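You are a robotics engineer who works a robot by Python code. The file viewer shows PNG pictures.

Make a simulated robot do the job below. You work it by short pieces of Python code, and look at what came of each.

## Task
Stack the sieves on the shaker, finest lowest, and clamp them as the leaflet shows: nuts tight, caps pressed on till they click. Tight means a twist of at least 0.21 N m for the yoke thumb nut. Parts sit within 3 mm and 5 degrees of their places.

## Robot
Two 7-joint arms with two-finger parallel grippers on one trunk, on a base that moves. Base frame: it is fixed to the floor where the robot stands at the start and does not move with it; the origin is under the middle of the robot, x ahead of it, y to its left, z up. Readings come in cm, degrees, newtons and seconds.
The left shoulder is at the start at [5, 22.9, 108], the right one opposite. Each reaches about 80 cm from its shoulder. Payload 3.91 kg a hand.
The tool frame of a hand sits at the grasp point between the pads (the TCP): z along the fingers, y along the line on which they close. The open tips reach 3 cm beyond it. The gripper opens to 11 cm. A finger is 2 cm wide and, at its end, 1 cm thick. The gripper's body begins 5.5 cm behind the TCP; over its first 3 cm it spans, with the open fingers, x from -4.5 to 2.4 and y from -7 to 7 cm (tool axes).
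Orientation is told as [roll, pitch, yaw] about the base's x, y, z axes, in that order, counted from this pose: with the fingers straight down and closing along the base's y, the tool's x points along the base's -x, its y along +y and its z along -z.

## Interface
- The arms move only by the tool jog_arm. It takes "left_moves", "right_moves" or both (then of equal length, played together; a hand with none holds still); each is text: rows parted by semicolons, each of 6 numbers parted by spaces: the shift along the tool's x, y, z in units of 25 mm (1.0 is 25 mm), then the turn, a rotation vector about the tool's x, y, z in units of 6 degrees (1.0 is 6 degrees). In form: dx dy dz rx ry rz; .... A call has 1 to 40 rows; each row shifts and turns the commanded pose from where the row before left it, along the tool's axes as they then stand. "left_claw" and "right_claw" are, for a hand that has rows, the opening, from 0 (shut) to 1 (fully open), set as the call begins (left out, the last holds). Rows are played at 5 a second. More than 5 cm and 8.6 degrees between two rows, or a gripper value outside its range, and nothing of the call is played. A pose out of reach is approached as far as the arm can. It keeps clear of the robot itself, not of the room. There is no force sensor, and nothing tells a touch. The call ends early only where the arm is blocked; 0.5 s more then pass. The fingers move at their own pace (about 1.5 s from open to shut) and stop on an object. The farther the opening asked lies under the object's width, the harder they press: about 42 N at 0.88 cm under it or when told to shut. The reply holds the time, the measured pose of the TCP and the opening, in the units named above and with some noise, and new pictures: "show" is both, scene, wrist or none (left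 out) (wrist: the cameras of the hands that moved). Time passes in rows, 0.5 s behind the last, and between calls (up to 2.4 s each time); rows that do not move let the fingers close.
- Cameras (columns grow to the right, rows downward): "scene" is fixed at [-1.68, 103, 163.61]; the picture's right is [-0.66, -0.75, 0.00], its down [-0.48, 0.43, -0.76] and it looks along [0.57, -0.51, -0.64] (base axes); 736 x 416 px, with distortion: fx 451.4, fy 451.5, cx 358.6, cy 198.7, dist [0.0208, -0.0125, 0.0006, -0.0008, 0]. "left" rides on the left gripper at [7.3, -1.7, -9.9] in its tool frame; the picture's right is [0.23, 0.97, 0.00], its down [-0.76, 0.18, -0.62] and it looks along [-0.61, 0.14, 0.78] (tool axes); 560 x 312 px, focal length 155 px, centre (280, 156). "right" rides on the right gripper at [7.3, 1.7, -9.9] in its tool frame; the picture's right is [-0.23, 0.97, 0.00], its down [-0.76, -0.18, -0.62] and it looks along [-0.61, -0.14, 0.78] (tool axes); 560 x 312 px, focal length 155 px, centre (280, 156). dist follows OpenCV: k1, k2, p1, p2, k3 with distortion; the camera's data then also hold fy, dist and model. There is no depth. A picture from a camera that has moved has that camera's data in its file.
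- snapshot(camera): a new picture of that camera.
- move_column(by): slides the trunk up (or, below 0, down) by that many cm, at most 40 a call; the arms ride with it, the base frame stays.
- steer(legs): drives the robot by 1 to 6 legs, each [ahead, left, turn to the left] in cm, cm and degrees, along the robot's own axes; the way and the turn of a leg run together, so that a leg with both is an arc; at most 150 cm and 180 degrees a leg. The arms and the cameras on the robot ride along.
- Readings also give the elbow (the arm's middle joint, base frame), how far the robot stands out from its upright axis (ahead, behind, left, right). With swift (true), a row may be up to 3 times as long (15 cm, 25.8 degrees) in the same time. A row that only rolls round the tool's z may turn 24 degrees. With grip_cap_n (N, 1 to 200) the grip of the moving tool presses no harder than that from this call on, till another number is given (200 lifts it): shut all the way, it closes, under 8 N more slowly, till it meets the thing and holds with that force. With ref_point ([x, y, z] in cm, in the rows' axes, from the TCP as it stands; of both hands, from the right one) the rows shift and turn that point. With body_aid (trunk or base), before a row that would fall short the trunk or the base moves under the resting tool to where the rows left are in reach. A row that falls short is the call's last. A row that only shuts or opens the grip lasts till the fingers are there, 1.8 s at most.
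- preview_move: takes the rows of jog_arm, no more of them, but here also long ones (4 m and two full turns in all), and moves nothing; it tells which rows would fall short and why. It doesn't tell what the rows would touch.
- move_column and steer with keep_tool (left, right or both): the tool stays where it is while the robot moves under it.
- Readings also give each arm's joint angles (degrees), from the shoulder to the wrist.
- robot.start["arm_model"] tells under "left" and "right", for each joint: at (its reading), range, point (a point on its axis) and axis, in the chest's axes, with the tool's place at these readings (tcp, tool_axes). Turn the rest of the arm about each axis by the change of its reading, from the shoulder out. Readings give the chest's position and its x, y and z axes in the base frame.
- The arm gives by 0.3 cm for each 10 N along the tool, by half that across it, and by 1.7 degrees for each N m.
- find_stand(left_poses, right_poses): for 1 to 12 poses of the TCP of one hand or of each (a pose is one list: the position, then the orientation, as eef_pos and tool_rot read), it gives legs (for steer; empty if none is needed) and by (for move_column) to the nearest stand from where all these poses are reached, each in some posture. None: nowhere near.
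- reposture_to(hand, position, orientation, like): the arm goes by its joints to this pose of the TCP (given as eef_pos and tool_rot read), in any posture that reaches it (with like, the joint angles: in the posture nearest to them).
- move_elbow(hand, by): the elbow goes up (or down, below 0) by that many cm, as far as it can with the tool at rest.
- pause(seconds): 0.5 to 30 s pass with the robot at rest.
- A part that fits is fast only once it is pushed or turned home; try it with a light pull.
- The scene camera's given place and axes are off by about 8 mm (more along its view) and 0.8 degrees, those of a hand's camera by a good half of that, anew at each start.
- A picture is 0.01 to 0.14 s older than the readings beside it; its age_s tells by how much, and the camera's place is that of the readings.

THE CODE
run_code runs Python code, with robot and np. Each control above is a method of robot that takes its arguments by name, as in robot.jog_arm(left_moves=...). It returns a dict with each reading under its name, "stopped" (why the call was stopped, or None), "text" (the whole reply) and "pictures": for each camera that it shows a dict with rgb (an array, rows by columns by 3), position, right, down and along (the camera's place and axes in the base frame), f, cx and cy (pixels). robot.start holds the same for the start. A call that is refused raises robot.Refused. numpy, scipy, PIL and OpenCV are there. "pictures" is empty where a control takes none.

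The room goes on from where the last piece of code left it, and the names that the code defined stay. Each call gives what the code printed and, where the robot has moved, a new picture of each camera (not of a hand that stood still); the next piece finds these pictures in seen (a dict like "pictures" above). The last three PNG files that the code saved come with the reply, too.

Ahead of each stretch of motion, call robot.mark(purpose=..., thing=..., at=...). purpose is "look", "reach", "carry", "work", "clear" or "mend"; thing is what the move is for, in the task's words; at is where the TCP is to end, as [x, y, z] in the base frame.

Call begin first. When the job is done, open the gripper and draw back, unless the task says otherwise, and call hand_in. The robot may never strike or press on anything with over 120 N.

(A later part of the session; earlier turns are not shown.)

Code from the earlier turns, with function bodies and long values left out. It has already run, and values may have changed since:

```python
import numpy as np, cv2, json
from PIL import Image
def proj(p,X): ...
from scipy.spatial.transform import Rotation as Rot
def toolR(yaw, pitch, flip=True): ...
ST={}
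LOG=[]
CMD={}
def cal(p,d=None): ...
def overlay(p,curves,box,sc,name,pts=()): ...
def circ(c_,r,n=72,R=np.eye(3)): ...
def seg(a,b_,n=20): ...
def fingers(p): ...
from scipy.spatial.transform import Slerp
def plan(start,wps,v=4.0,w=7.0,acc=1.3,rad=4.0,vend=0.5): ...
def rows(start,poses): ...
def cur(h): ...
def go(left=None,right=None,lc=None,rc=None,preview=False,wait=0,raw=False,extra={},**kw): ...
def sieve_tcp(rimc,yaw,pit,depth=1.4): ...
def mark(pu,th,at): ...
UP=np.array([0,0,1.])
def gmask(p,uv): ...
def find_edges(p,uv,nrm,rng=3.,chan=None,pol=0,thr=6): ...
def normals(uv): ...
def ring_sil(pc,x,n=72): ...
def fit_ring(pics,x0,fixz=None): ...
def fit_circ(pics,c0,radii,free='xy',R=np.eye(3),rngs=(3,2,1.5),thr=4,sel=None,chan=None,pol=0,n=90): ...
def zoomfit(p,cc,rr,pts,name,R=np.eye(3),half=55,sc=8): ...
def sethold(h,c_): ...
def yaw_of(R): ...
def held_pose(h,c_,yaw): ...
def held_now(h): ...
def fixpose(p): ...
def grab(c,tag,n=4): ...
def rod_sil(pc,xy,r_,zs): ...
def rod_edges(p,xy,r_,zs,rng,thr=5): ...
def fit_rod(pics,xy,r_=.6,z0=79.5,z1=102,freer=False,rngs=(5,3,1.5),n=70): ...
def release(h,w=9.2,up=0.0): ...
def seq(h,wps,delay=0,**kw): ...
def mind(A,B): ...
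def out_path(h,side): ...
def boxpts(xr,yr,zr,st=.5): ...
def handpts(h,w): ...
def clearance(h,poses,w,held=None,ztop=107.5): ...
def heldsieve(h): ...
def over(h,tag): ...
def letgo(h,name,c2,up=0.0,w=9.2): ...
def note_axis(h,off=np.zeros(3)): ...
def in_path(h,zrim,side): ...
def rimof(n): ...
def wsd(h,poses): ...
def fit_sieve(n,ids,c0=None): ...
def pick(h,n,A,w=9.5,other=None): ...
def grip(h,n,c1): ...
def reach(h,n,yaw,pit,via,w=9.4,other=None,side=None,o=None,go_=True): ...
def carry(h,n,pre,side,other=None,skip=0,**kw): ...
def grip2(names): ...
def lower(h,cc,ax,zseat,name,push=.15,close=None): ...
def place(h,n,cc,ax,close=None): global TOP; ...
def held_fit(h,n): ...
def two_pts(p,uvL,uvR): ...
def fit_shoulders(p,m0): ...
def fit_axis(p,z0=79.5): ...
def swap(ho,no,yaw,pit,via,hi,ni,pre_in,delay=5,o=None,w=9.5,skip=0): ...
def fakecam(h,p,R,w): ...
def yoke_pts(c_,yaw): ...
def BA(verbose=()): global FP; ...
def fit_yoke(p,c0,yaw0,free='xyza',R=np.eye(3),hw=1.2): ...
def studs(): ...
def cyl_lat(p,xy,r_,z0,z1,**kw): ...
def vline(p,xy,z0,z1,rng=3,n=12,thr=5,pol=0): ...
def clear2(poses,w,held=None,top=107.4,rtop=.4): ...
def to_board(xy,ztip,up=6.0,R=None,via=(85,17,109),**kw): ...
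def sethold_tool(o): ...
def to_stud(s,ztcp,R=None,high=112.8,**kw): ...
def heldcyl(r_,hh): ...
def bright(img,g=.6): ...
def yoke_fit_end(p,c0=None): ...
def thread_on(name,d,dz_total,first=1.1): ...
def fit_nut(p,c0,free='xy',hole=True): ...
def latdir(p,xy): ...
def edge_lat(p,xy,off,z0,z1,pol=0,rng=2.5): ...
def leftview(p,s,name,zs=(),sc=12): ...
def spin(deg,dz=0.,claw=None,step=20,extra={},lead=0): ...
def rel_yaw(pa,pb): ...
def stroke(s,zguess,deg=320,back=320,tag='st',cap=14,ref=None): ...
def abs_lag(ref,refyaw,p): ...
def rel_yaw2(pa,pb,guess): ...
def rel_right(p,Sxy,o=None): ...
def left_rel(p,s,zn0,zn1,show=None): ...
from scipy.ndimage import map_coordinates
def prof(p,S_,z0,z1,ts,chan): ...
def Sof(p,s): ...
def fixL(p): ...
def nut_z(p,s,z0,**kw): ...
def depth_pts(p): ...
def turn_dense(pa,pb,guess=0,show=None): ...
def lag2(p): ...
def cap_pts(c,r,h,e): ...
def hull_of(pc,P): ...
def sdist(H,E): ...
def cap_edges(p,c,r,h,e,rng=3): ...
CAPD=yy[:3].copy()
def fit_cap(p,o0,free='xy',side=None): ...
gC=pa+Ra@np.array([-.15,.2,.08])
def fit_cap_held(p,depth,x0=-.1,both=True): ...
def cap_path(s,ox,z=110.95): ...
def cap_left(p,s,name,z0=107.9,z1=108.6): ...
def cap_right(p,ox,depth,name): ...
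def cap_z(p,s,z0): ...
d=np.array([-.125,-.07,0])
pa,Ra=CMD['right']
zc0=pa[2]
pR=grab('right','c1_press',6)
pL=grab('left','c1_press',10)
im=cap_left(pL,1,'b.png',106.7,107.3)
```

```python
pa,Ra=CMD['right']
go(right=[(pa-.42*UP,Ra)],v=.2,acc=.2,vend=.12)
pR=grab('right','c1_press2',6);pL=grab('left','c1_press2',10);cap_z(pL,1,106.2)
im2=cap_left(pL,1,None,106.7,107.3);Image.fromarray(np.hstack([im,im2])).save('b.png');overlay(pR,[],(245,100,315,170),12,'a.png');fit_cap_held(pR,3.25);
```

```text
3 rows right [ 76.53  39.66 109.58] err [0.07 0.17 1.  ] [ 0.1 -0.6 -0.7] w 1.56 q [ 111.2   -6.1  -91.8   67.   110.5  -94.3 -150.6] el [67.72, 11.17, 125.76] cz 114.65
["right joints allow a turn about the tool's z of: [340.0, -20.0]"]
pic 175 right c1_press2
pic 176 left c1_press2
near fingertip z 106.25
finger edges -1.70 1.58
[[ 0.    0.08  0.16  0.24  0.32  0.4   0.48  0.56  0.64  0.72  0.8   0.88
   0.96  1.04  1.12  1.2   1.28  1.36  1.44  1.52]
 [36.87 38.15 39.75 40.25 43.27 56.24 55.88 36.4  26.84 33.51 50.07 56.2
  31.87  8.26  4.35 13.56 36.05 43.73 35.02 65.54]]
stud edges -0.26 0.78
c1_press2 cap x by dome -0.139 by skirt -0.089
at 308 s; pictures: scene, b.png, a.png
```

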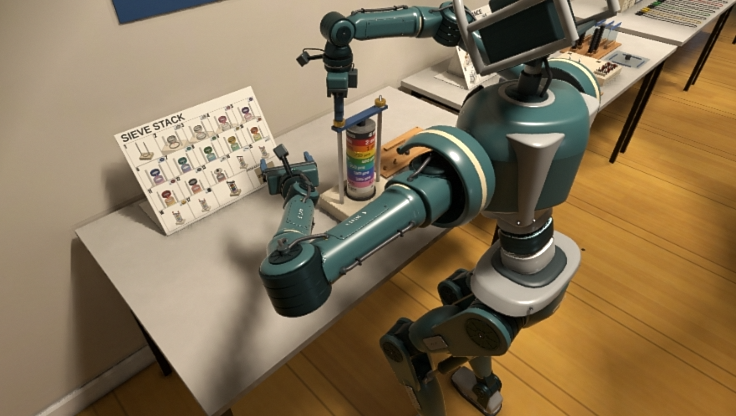

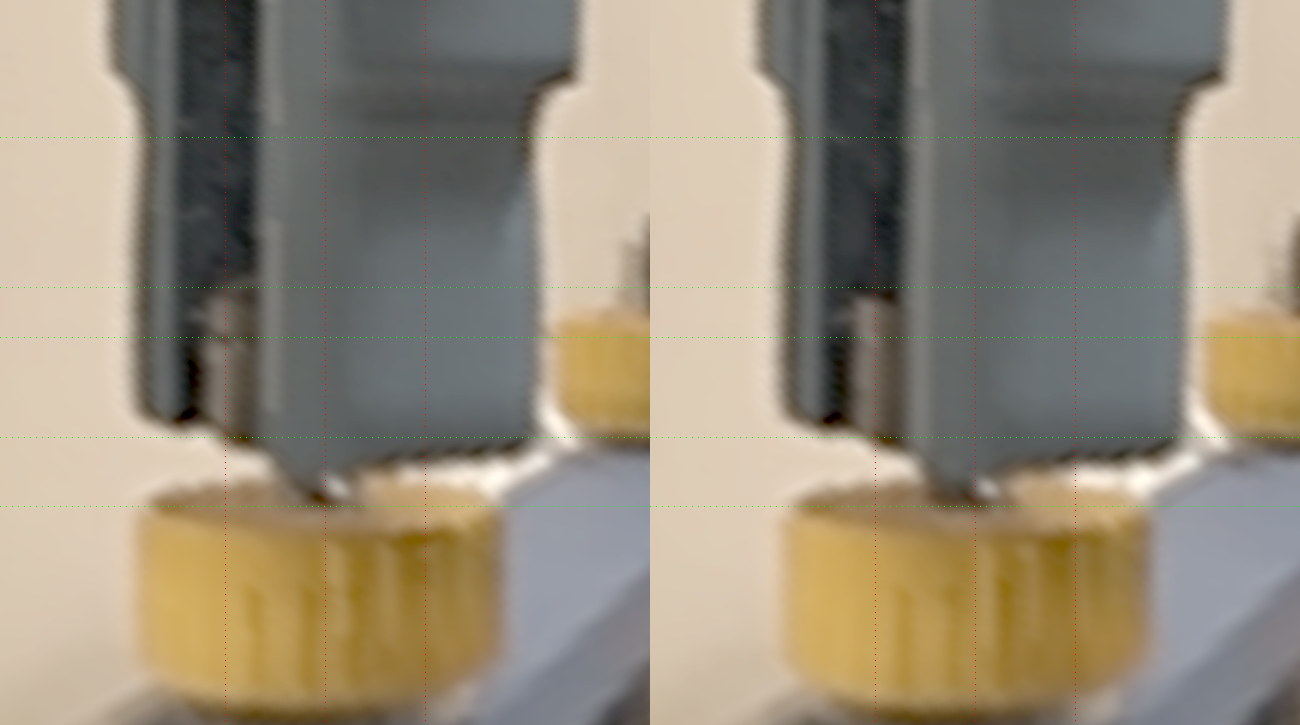

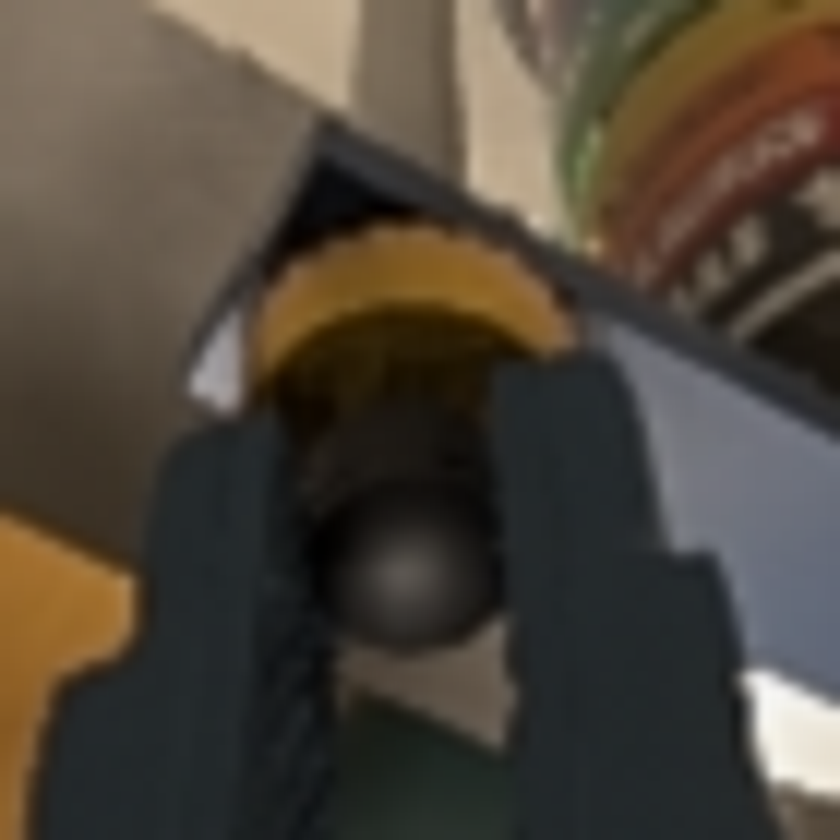

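```python
pa,Ra=CMD['right']
go(right=[(np.r_[pa[:2],zc0],Ra)],v=.45,acc=.3,vend=.12)
pR=grab('right','c1_pull',6);pL=grab('left','c1_pull',10);cap_z(pL,1,106.3)
im0=cap_left(LOG[172],1,None,107,107.6)
im2=cap_left(pL,1,None,106.7,107.3);Image.fromarray(np.hstack([im0,im2])).save('b.png');overlay(pR,[],(245,100,315,170),12,'a.png');fit_cap_held(pR,3.25);
```

```text
5 rows right [ 76.55  39.68 109.58] err [ 0.09  0.19 -0.37] [-0.4 -0.3 -0.3] w 1.56 q [ 111.2   -6.3  -91.5   66.7  110.4  -95.1 -151. ] el [67.6, 11.3, 125.78] cz 114.63
["right joints allow a turn about the tool's z of: [340.0, -20.0]"]
pic 177 right c1_pull
pic 178 left c1_pull
near fingertip z 106.28
finger edges -1.88 1.42
[[0.0000e+00 8.0000e-02 1.6000e-01 2.4000e-01 3.2000e-01 4.0000e-01
  4.8000e-01 5.6000e-01 6.4000e-01 7.2000e-01 8.0000e-01 8.8000e-01
  9.6000e-01 1.0400e+00 1.1200e+00 1.2000e+00 1.2800e+00 1.3600e+00
  1.4400e+00 1.5200e+00]
 [4.1970e+01 4.3280e+01 4.6460e+01 5.0960e+01 4.8190e+01 3.4450e+01
  2.8230e+01 3.8090e+01 5.4060e+01 6.1660e+01 3.6150e+01 8.4300e+00
  4.6100e+00 1.6580e+01 4.0690e+01 4.7310e+01 3.6380e+01 6.2800e+01
  1.4293e+02 1.9852e+02]]
stud edges -0.58 0.64
finger edges -1.84 1.46
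[[0.0000e+00 8.0000e-02 1.6000e-01 2.4000e-01 3.2000e-01 4.0000e-01
  4.8000e-01 5.6000e-01 6.4000e-01 7.2000e-01 8.0000e-01 8.8000e-01
  9.6000e-01 1.0400e+00 1.1200e+00 1.2000e+00 1.2800e+00 1.3600e+00
  1.4400e+00 1.5200e+00]
 [3.9480e+01 4.0090e+01 4.1590e+01 5.2700e+01 6.0200e+01 4.1860e+01
  2.6520e+01 2.9200e+01 4.1810e+01 5.8080e+01 4.8760e+01 1.5030e+01
  2.6900e+00 4.7200e+00 2.5770e+01 4.6140e+01 3.9860e+01 4.3720e+01
  1.0186e+02 1.7763e+02]]
stud edges -0.38 0.68
c1_pull cap x by dome -0.142 by skirt -0.040
at 310 s; pictures: scene, b.png, a.png
```

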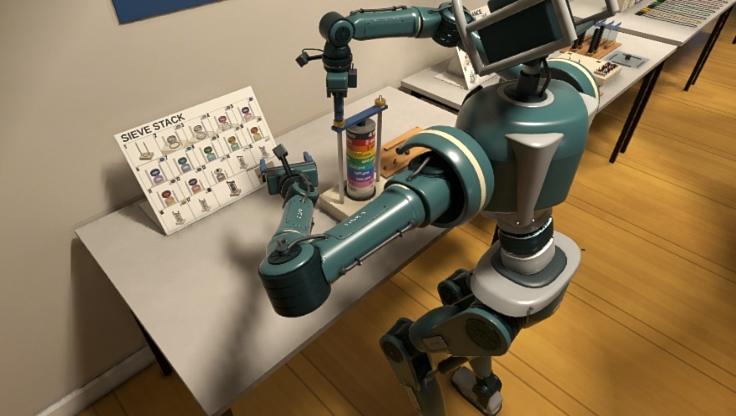

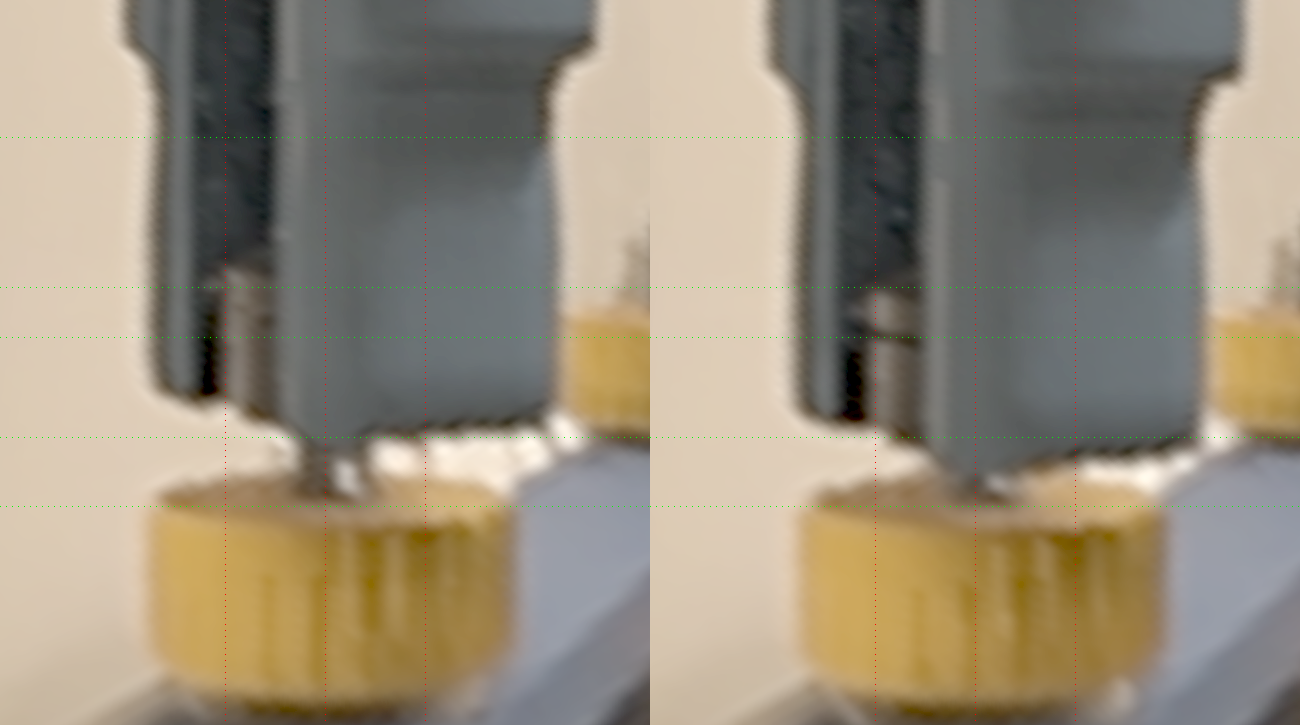

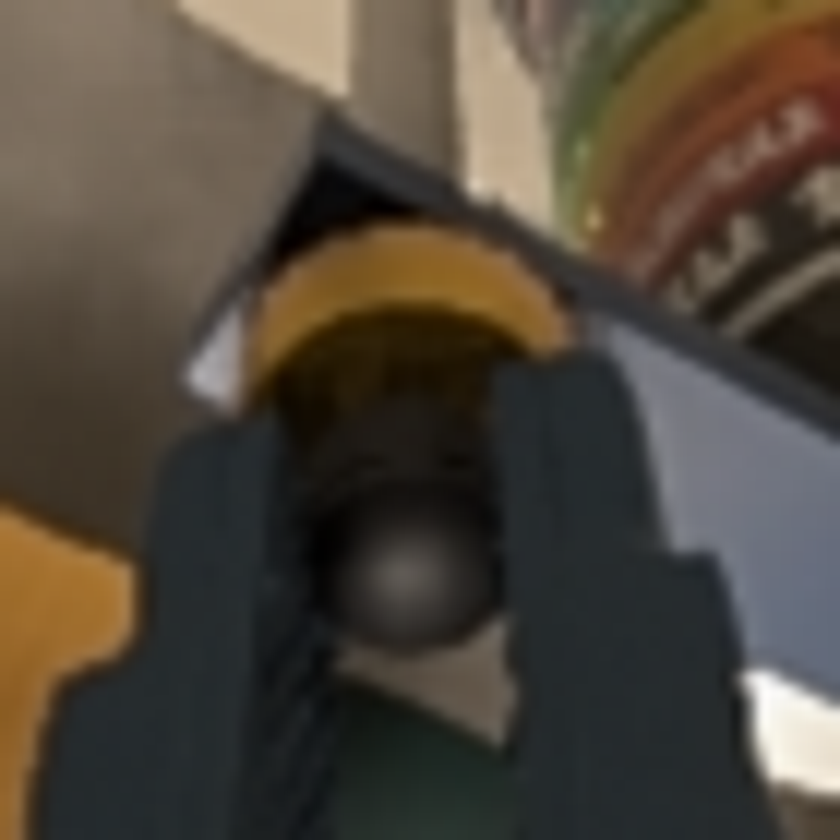

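```python
p=LOG[166];c1,_,_=fit_cap(p,[-.26,.18,3.25]);o2=(c1+[-2.7,-3.9,0]-p['tp'])@p['tR'];c2,_,_=fit_cap(p,o2);dl=(c2-c1)*[1,1,0];print(dl)
gC2=np.r_[(gC+dl)[:2],77.58]
pa,Ra=CMD['right'];Rb=toolR(-20,0);Rm=Slerp([0,1],Rot.from_matrix([Ra,Rb]))
ps=seq('right',[(pa+4.2*UP,Ra),(np.array([84.,15.,112.]),Rm(.45).as_matrix()),(gC2+7*UP,Rb),(gC2,Rb)],rad=4,vend=.35,acc=1.1)
print(len(ps),clear2(ps[2:],3.6,top=107.8,rtop=.9))
r=go(right=ps,raw=True,preview=True)
if 'every row' in r['text'] and np.linalg.norm(dl-[-2.7,-3.9,0])<.4:
    mark('clear','first cap',pa)
    release('right',3.6)
    mark('reach','second cap',gC2)
    go(right=ps,raw=True)
    pR=grab('right','c2_at',4);pL=grab('left','c1_done',10);cap_left(pL,1,'b.png',106.7,107.3)
    c,o,E=fit_cap(pR,[-.1,0,3.25]);overlay(pR,[cap_pts(c,*CAPD)[:80]],(240,105,320,175),10,'a.png',E)
```

```text
c1_at cap base [88.53  6.71 74.51] in tool [-0.258  0.175  3.25 ] 47 0.14
c1_at cap base [85.84  2.8  74.51] in tool [-1.419  4.776  3.256] 33 0.08
[-2.68659863 -3.91059799  0.        ]
21 (np.float64(2.12), 4)
21 rows: every row is in reach
1 rows right [ 76.53  39.91 109.96] err [0.07 0.42 0.01] [-0.1  0.1 -0.2] w 3.63 q [ 111.1   -6.3  -91.2   66.4  110.7  -95.2 -151.2] el [67.96, 11.5, 125.64] cz 114.66
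["right joints allow a turn about the tool's z of: [340.0, -20.0]"]
21 rows right [85.96  2.88 77.83] err [0.06 0.13 0.25] [-0.4 -0.2 -0.3] w 3.61 q [  83.2   41.2 -112.8   79.2   89.5  -62.5 -117.3] el [65.28, -13.19, 110.72] cz 114.48
["right joints allow a turn about the tool's z of: [290.0, -50.0]"]
pic 179 right c2_at
pic 180 left c1_done
finger edges -1.46 0.78
[[0.0000e+00 8.0000e-02 1.6000e-01 2.4000e-01 3.2000e-01 4.0000e-01
  4.8000e-01 5.6000e-01 6.4000e-01 7.2000e-01 8.0000e-01 8.8000e-01
  9.6000e-01 1.0400e+00 1.1200e+00 1.2000e+00 1.2800e+00 1.3600e+00
  1.4400e+00 1.5200e+00]
 [2.7620e+01 2.6540e+01 2.8970e+01 3.0630e+01 3.2220e+01 3.3280e+01
  3.3670e+01 3.4610e+01 3.3690e+01 6.2630e+01 1.4231e+02 1.9848e+02
  2.0586e+02 2.0159e+02 2.0024e+02 2.0023e+02 1.9999e+02 1.9965e+02
  1.9929e+02 1.9919e+02]]
stud edges -0.80 0.78
c2_at cap base [85.91  2.84 74.57] in tool [-0.05   0.055  3.251] 47 0.11
at 315 s; pictures: scene, right, b.png, a.png
```

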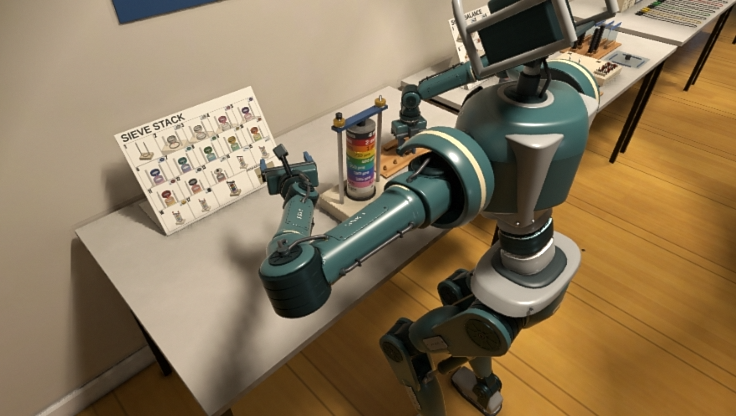

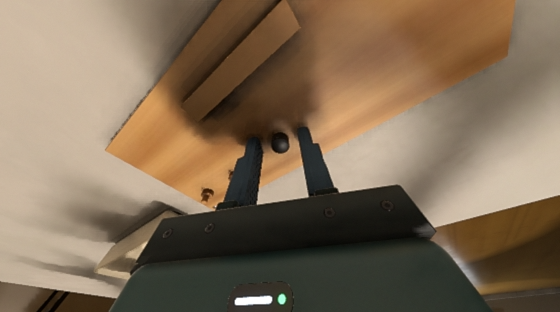

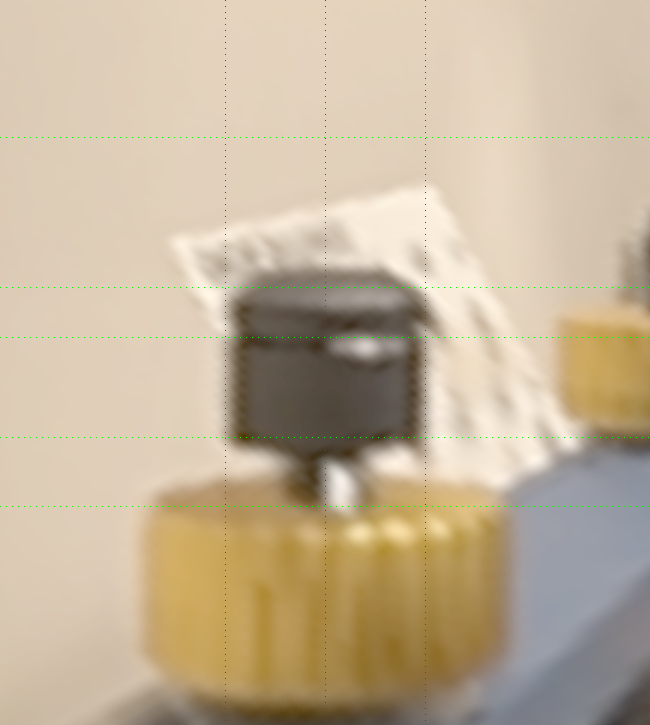

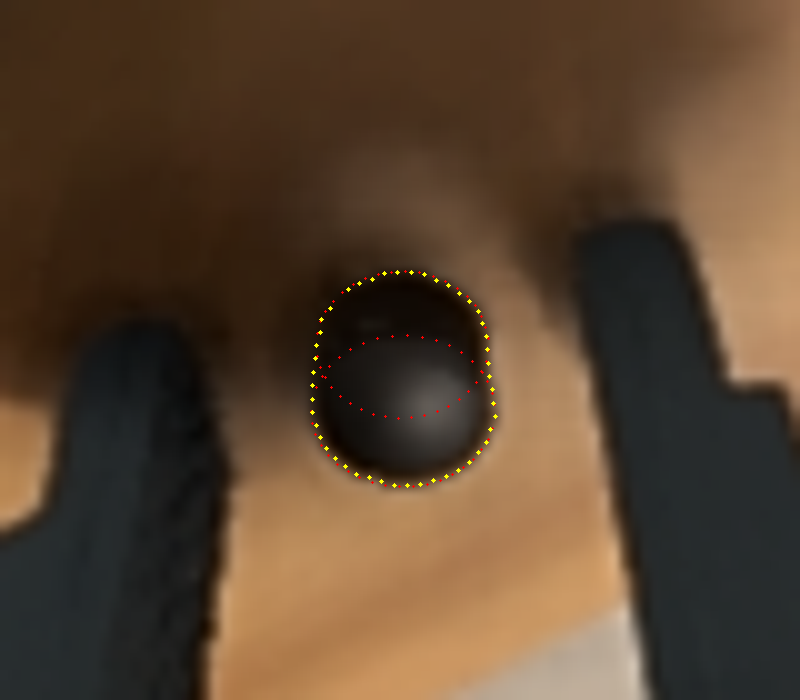

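```python
pa,Ra=CMD['right']
go(right=[(pa+Ra@np.array([0,.09,0]),Ra)]*2,raw=True,rc=0,extra=dict(grip_cap_n=35))
pR=grab('right','c2_grip',4);xs=fit_cap_held(pR,3.25)
# first cap: camera x -0.10 went on with true x +0.05 plus 0.135 of correction along the tool's x
if 1.45<ST['right']['w']<1.75 and abs(xs[0]+.05)<.15:
    ox=xs[0]+.15+.10
    ps=cap_path(-1,ox)
    print(len(ps),clear2(ps[:-3],1.6,heldcyl(.85,1.25),top=107.8,rtop=1.5))
    r=go(right=ps,raw=True,preview=True)
    if 'every row' in r['text']:
        mark('carry','second cap',ps[-1][0])
        go(right=ps,raw=True)
        pR=grab('right','c2_over',6);pL=grab('left','c2_over',10)
        cap_left(pL,-1,'b.png');xs=fit_cap_held(pR,3.25);cap_right(pR,xs[0],3.25,'a.png');cap_z(pL,-1,107.6)
```

```text
2 rows right [85.92  2.89 77.77] err [0.05 0.22 0.19] [-0.3 -0.1 -0.3] w 1.56 q [  83.1   41.5 -112.6   79.3   89.4  -62.5 -117.4] el [64.77, -13.39, 110.52] cz 114.47
["right joints allow a turn about the tool's z of: [290.0, -50.0]"]
pic 181 right c2_grip
c2_grip cap x by dome -0.036 by skirt -0.058
18 (np.float64(1.86), 14)
18 rows: every row is in reach
18 rows right [ 77.13  24.74 111.  ] err [-0.11  0.3   0.05] [-0.4 -0.  -0.1] w 1.56 q [ 113.    20.9  -91.5   91.1  111.5  -96.5 -153.6] el [67.35, -3.17, 126.01] cz 114.5
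["right joints allow a turn about the tool's z of: [350.0, -20.0]"]
pic 182 right c2_over
pic 183 left c2_over
finger edges -2.12 1.42
[[0.0000e+00 8.0000e-02 1.6000e-01 2.4000e-01 3.2000e-01 4.0000e-01
  4.8000e-01 5.6000e-01 6.4000e-01 7.2000e-01 8.0000e-01 8.8000e-01
  9.6000e-01 1.0400e+00 1.1200e+00 1.2000e+00 1.2800e+00 1.3600e+00
  1.4400e+00 1.5200e+00]
 [3.9350e+01 2.5640e+01 2.0140e+01 2.5220e+01 3.1470e+01 3.7790e+01
  4.4940e+01 4.8800e+01 4.0590e+01 2.2400e+01 9.8200e+00 1.0460e+01
  2.3780e+01 3.8910e+01 4.2020e+01 3.6280e+01 3.9780e+01 7.3550e+01
  1.3393e+02 1.8396e+02]]
stud edges -0.38 0.22
c2_over cap x by dome -0.105 by skirt -0.056
fit [ 77.16  24.63 104.74] [1.47] med 0.21 n 30
nut sides -0.132 -0.046 | bottom rim - cap: lat 0.093 toward cam 0.063 [ 0.57 -0.82  0.  ] [0.82 0.57 0.  ] cap base z 107.72
near fingertip z 107.61
at 320 s; pictures: scene, right, b.png, a.png
```

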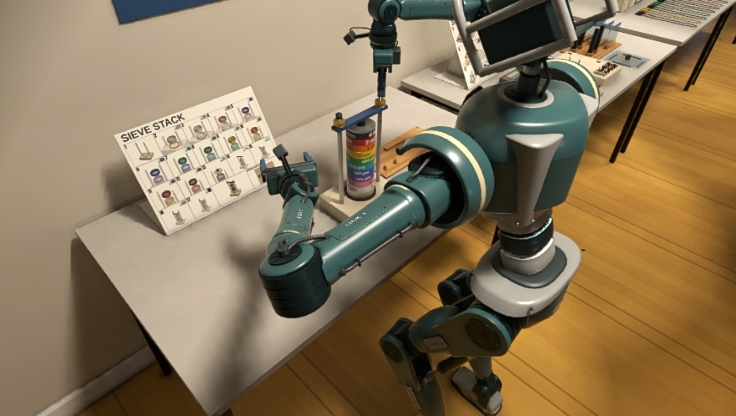

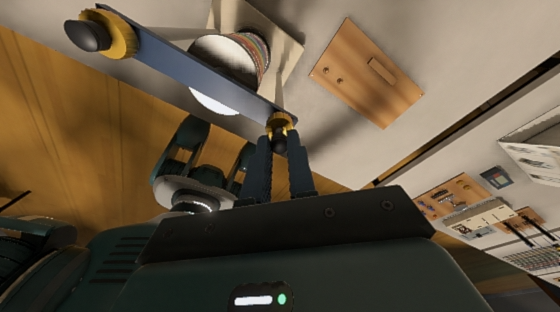

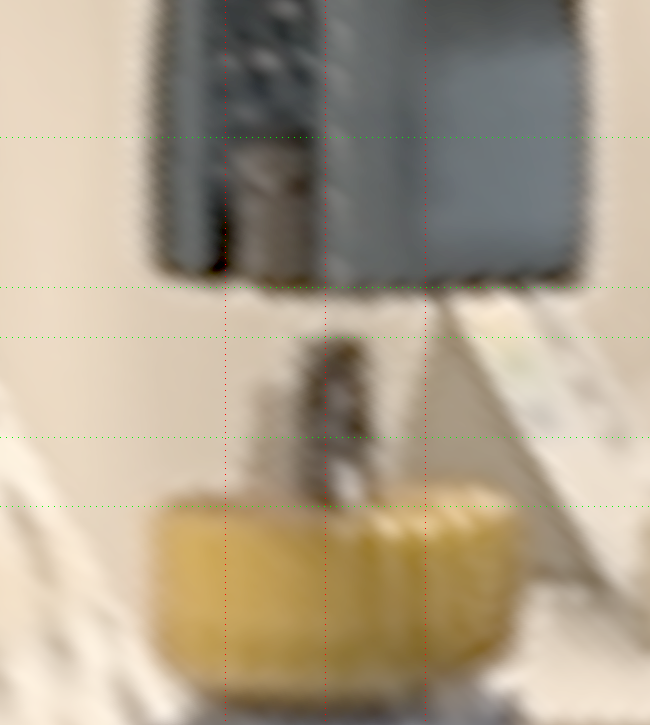

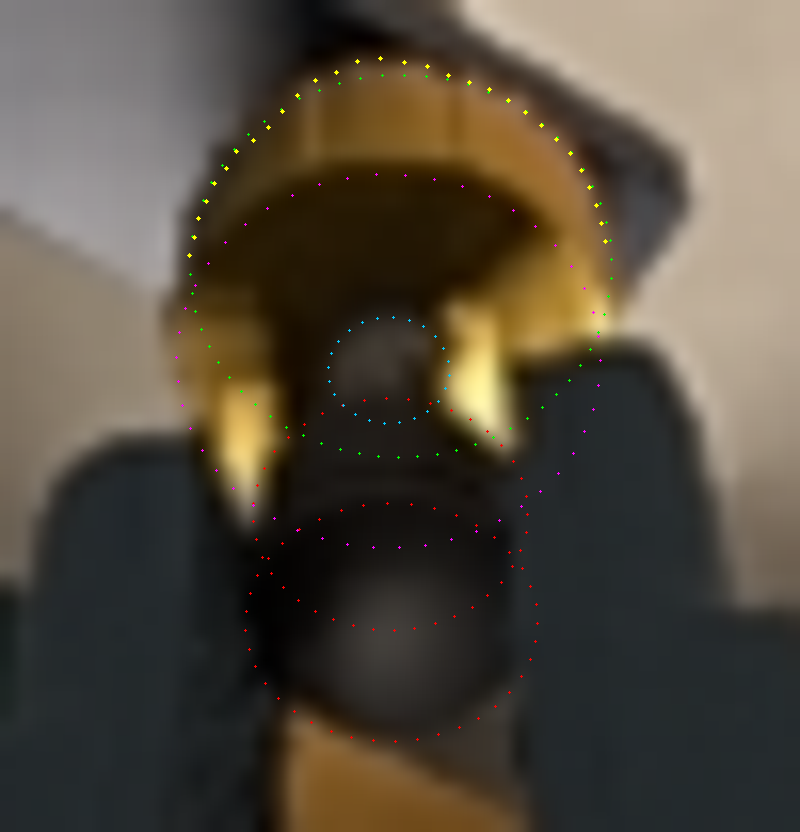

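```python
pa,Ra=CMD['right'];d=np.array([.04,.015,0]);f0=cap_z(LOG[183],-1,107.6)
mark('carry','second cap',pa+d-1.0*UP)
go(right=[(pa+d-.25*UP,Ra),(pa+d-1.0*UP,Ra)],v=.35,acc=.3,vend=.25,rad=.15)
pR=grab('right','c2_on',6);pL=grab('left','c2_on',10);f1=cap_z(pL,-1,106.8);im0=cap_left(pL,-1,'b.png',107.0,107.6)
print('sank',round(f0-f1,2))
if f0-f1>.85:
    pa,Ra=CMD['right'];zc0=pa[2]
    mark('work','second cap',pa-1.25*UP)
    go(right=[(pa-1.25*UP,Ra)],v=.25,acc=.2,vend=.12)
    pR=grab('right','c2_press',6);pL=grab('left','c2_press',10);f2=cap_z(pL,-1,106.3)
    im=cap_left(pL,-1,None,106.7,107.3);Image.fromarray(np.hstack([im0,im])).save('b.png');fit_cap_held(pR,3.25)
overlay(pR,[],(245,100,315,170),12,'a.png');
```

```text
near fingertip z 107.61
4 rows right [ 77.34  24.9  110.  ] err [0.06 0.45 0.05] [-0.4 -0.  -0.1] w 1.56 q [ 111.9   21.   -91.8   91.8  110.5  -95.6 -153.3] el [67.71, -3.49, 125.61] cz 114.5
["right joints allow a turn about the tool's z of: [350.0, -20.0]"]
pic 184 right c2_on
pic 185 left c2_on
near fingertip z 106.58
finger edges -2.06 1.52
[[0.0000e+00 8.0000e-02 1.6000e-01 2.4000e-01 3.2000e-01 4.0000e-01
  4.8000e-01 5.6000e-01 6.4000e-01 7.2000e-01 8.0000e-01 8.8000e-01
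  9.6000e-01 1.0400e+00 1.1200e+00 1.2000e+00 1.2800e+00 1.3600e+00
  1.4400e+00 1.5200e+00]
 [4.5440e+01 3.8990e+01 2.5850e+01 1.9500e+01 2.3590e+01 2.8600e+01
  3.2800e+01 3.9920e+01 4.7310e+01 4.4870e+01 2.9830e+01 1.2330e+01
  7.2900e+00 1.9010e+01 3.3680e+01 3.8130e+01 3.3140e+01 3.4290e+01
  6.4670e+01 1.2322e+02]]
stud edges -0.90 0.60
sank 1.03
6 rows right [ 77.4   24.83 109.74] err [0.12 0.38 1.04] [ 0.  -0.7 -0.1] w 1.56 q [ 112.3   21.4  -92.8   92.5  110.4  -94.2 -153.2] el [67.67, -3.72, 125.57] cz 114.43
["right joints allow a turn about the tool's z of: [350.0, -20.0]"]
pic 186 right c2_press
pic 187 left c2_press
near fingertip z 106.30
finger edges -1.92 1.62
[[ 0.    0.08  0.16  0.24  0.32  0.4   0.48  0.56  0.64  0.72  0.8   0.88
   0.96  1.04  1.12  1.2   1.28  1.36  1.44  1.52]
 [40.58 45.39 43.67 32.28 21.48 21.41 28.09 33.94 39.22 45.98 48.62 37.97
  18.52  6.78 13.79 30.7  39.61 35.25 31.94 54.51]]
stud edges -0.62 0.70
c2_press cap x by dome -0.062 by skirt -0.066
at 323 s; pictures: scene, right, b.png, a.png
```

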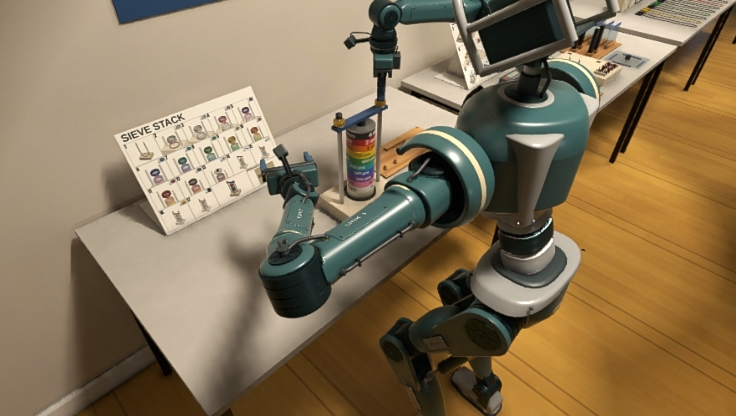

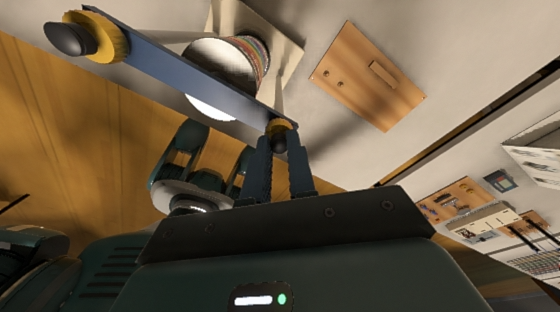

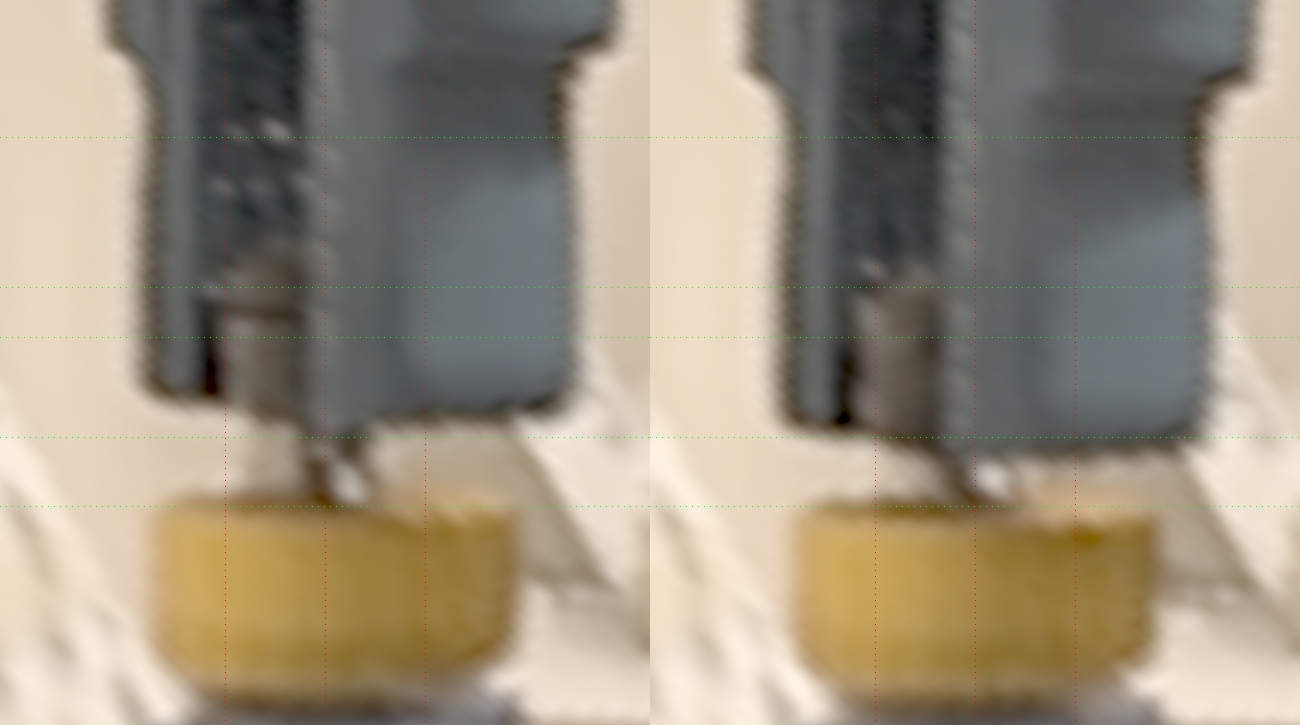

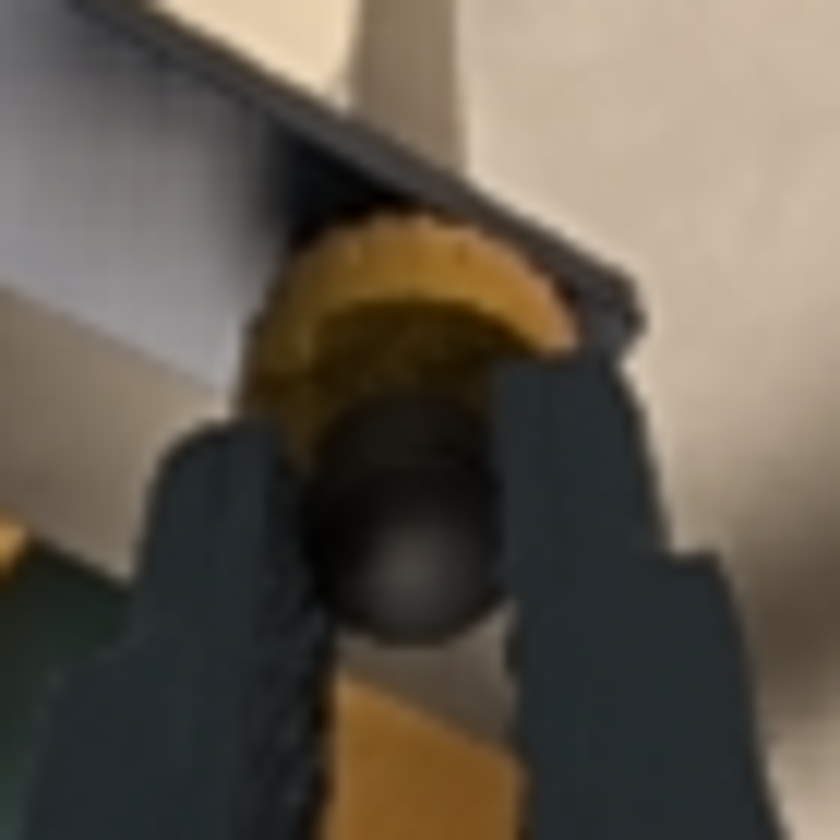

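```python
pa,Ra=CMD['right']
go(right=[(np.r_[pa[:2],zc0-.03],Ra)],v=.45,acc=.3,vend=.12)
pR=grab('right','c2_pull',6);pL=grab('left','c2_pull',10);cap_z(pL,-1,106.4)
im2=cap_left(pL,-1,None,106.7,107.3);Image.fromarray(np.hstack([im0,im2])).save('b.png');fit_cap_held(pR,3.25);
```

```text
5 rows right [ 77.42  24.83 109.75] err [ 0.14  0.38 -0.17] [-0.1 -0.2 -0.2] w 1.56 q [ 112.2   21.2  -92.5   92.2  110.7  -94.7 -153.3] el [67.79, -3.53, 125.53] cz 114.46
["right joints allow a turn about the tool's z of: [350.0, -20.0]"]
pic 188 right c2_pull
pic 189 left c2_pull
near fingertip z 106.36
finger edges -2.04 1.52
[[0.0000e+00 8.0000e-02 1.6000e-01 2.4000e-01 3.2000e-01 4.0000e-01
  4.8000e-01 5.6000e-01 6.4000e-01 7.2000e-01 8.0000e-01 8.8000e-01
  9.6000e-01 1.0400e+00 1.1200e+00 1.2000e+00 1.2800e+00 1.3600e+00
  1.4400e+00 1.5200e+00]
 [4.9390e+01 4.2780e+01 2.9580e+01 2.2470e+01 2.5650e+01 3.2010e+01
  3.8000e+01 4.6120e+01 5.4340e+01 5.1670e+01 3.4530e+01 1.5100e+01
  8.7800e+00 2.0590e+01 3.6970e+01 4.1880e+01 3.5230e+01 3.7270e+01
  6.9650e+01 1.3002e+02]]
stud edges -0.72 0.60
c2_pull cap x by dome -0.063 by skirt -0.041
at 324 s; pictures: scene, b.png
```

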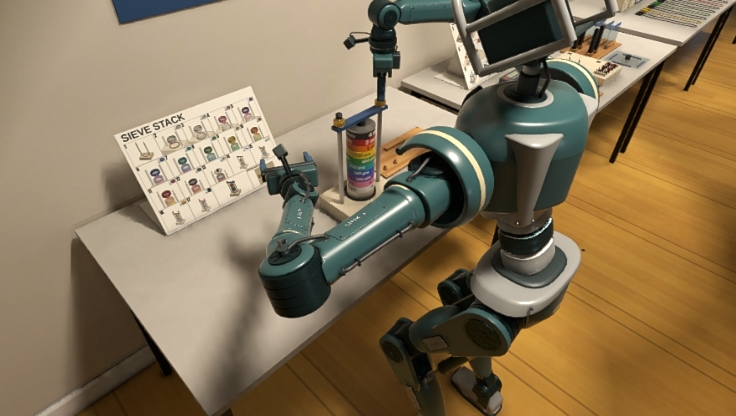

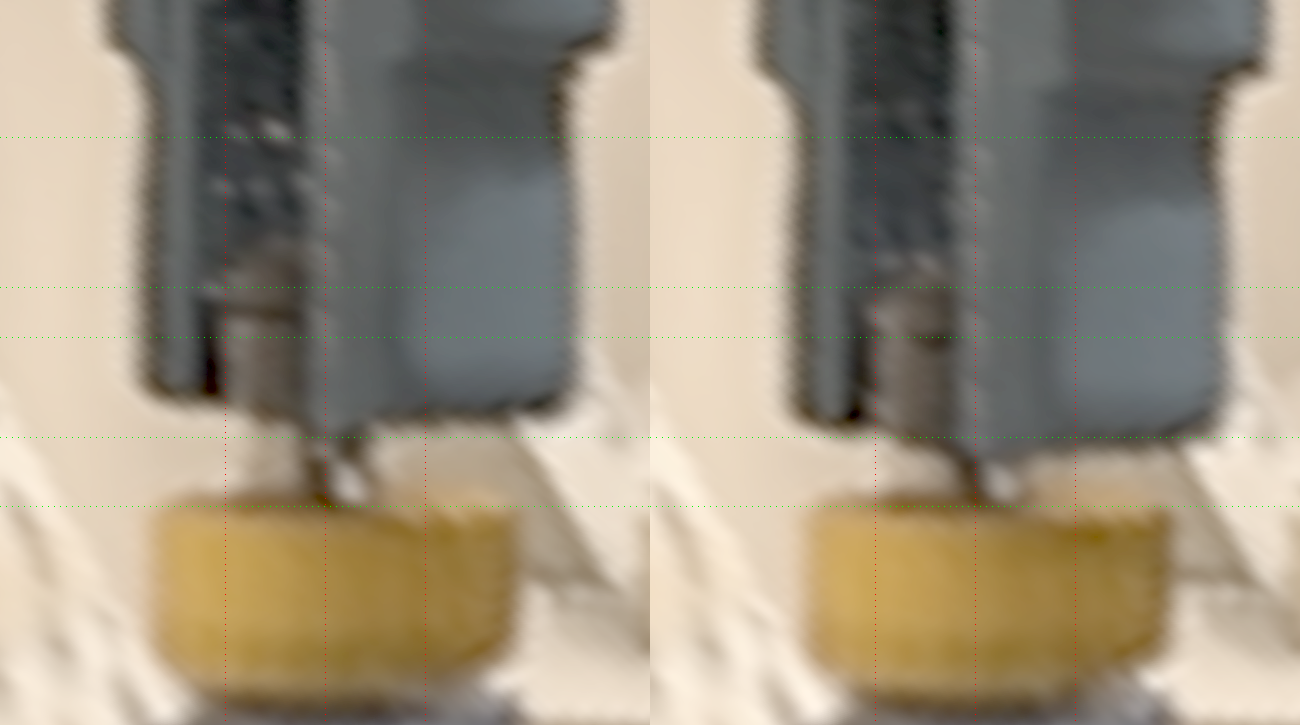

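```python
pa,Ra=CMD['right'];pe=np.array([72.,9.,115.5])
ps=seq('right',[(pa+5.5*UP,Ra),(pe,Ra)],rad=3,vend=.6,acc=1.1)
print(len(ps),clear2(ps[2:],6,top=107.8,rtop=.9))
r=go(right=ps,raw=True,preview=True)
if 'every row' in r['text']:
    mark('clear','second cap',pe)
    release('right',4.0)
    go(right=ps,raw=True,rc=9.4)
    pR=grab('right','final',6);pL=grab('left','final',10);pS=grab('scene','final',8)
    Image.fromarray(np.hstack([cap_left(pL,1,None,106.7,107.3),cap_left(pL,-1,None,106.7,107.3)])).save('b.png')
    overlay(pS,[],(100,70,440,250),3.6,'a.png')
    Image.fromarray(pL['rgb']).resize((1120,624),Image.BICUBIC).save('c.png')
```

```text
10 (np.float64(3.94), 0)
10 rows: every row is in reach
1 rows right [ 77.3   24.77 109.99] err [0.02 0.32 0.07] [-0.1 -0.1 -0.2] w 4.0 q [ 112.4   21.3  -92.4   92.2  110.9  -94.9 -153.2] el [67.55, -3.57, 125.6] cz 114.54
["right joints allow a turn about the tool's z of: [350.0, -20.0]"]
10 rows right [ 72.02   9.45 115.49] err [ 0.02  0.45 -0.01] [-0.1 -0.1 -0.2] w 9.44 q [ 119.3   48.8  -86.9  109.8  117.4 -106.3 -159.2] el [59.72, -16.68, 125.44] cz 114.46
["right joints allow a turn about the tool's z of: [350.0, -10.0]"]
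pic 190 right final
pic 191 left final
pic 192 scene final
finger edges -1.48 0.76
[[0.0000e+00 8.0000e-02 1.6000e-01 2.4000e-01 3.2000e-01 4.0000e-01
  4.8000e-01 5.6000e-01 6.4000e-01 7.2000e-01 8.0000e-01 8.8000e-01
  9.6000e-01 1.0400e+00 1.1200e+00 1.2000e+00 1.2800e+00 1.3600e+00
  1.4400e+00 1.5200e+00]
 [3.1520e+01 3.1080e+01 3.1020e+01 3.1730e+01 3.2680e+01 3.4810e+01
  3.7650e+01 3.7260e+01 4.0730e+01 9.2680e+01 1.7427e+02 2.0748e+02
  2.0265e+02 2.0043e+02 2.0018e+02 2.0013e+02 2.0004e+02 1.9938e+02
  1.9904e+02 1.9916e+02]]
stud edges -0.82 0.76
finger edges -1.26 0.70
[[0.0000e+00 8.0000e-02 1.6000e-01 2.4000e-01 3.2000e-01 4.0000e-01
  4.8000e-01 5.6000e-01 6.4000e-01 7.2000e-01 8.0000e-01 8.8000e-01
  9.6000e-01 1.0400e+00 1.1200e+00 1.2000e+00 1.2800e+00 1.3600e+00
  1.4400e+00 1.5200e+00]
 [3.2230e+01 3.3220e+01 3.3460e+01 3.3600e+01 3.4040e+01 3.4860e+01
  3.4380e+01 3.9030e+01 6.7960e+01 1.2133e+02 1.6823e+02 1.8647e+02
  1.8657e+02 1.8483e+02 1.8481e+02 1.8551e+02 1.8655e+02 1.8834e+02
  1.9098e+02 1.9414e+02]]
stud edges -0.88 0.72
at 327 s; pictures: scene, right, b.png, a.png, c.png
```

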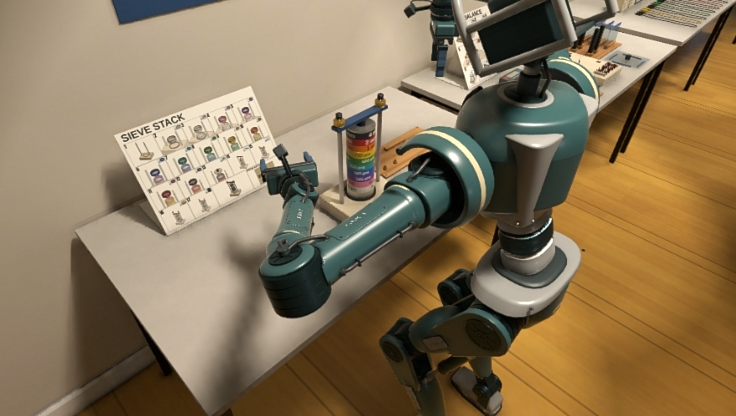

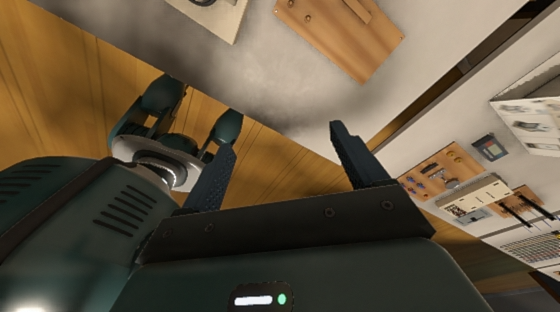

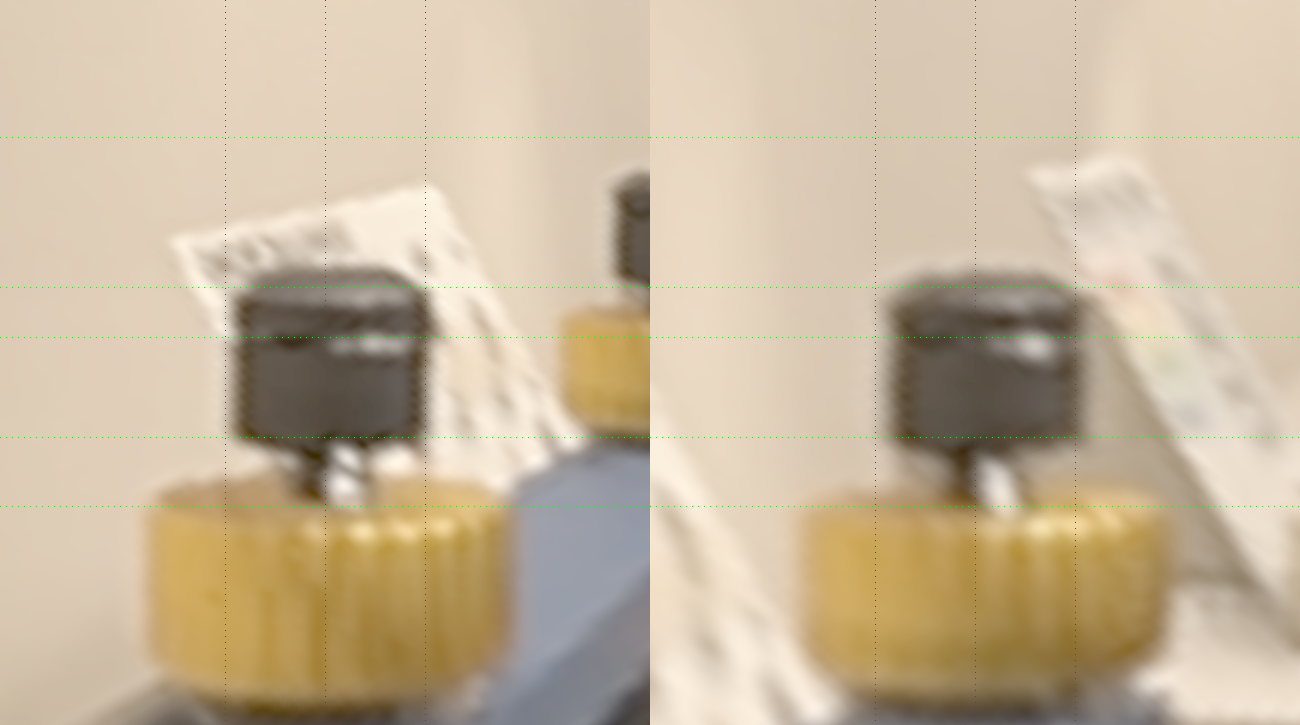

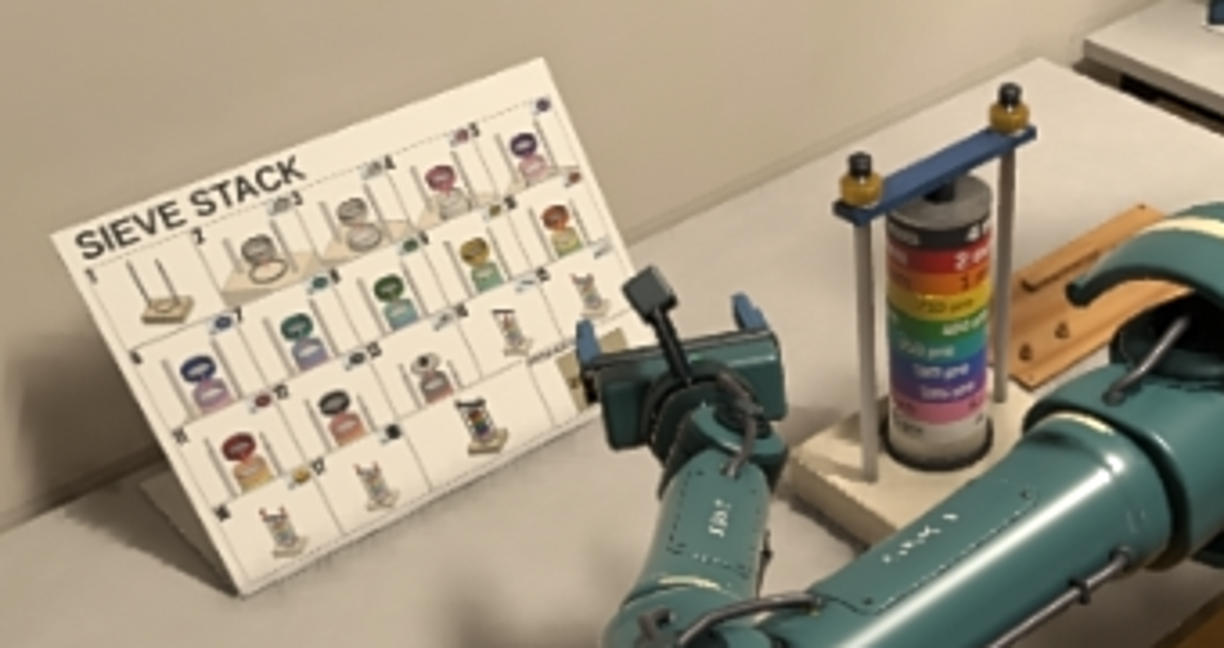

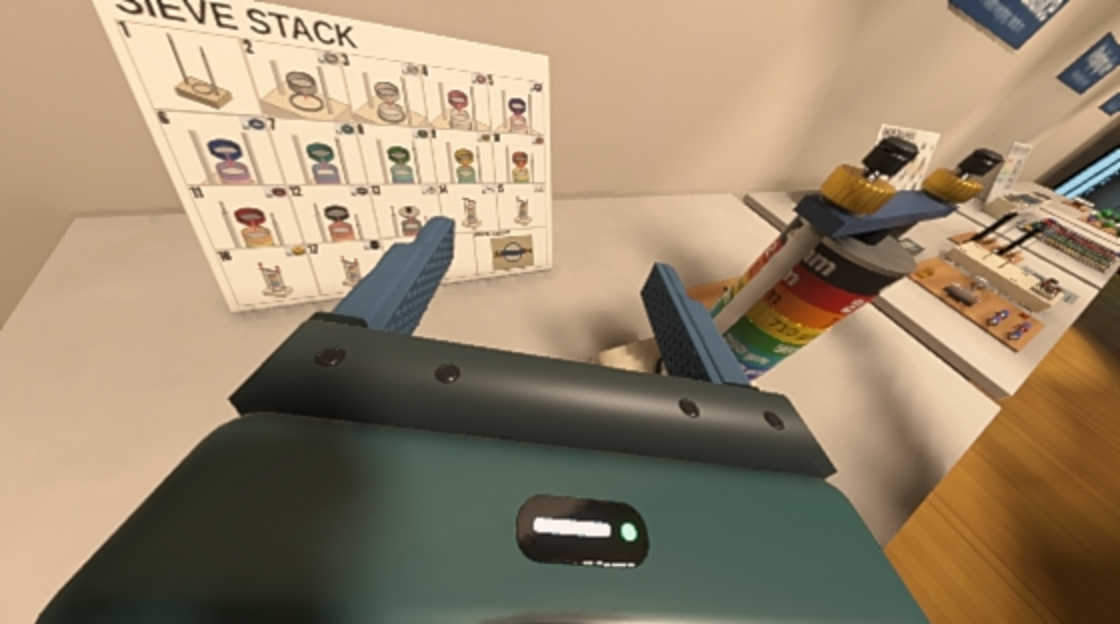

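Request:
hand_in()

```text
Handed in.
```

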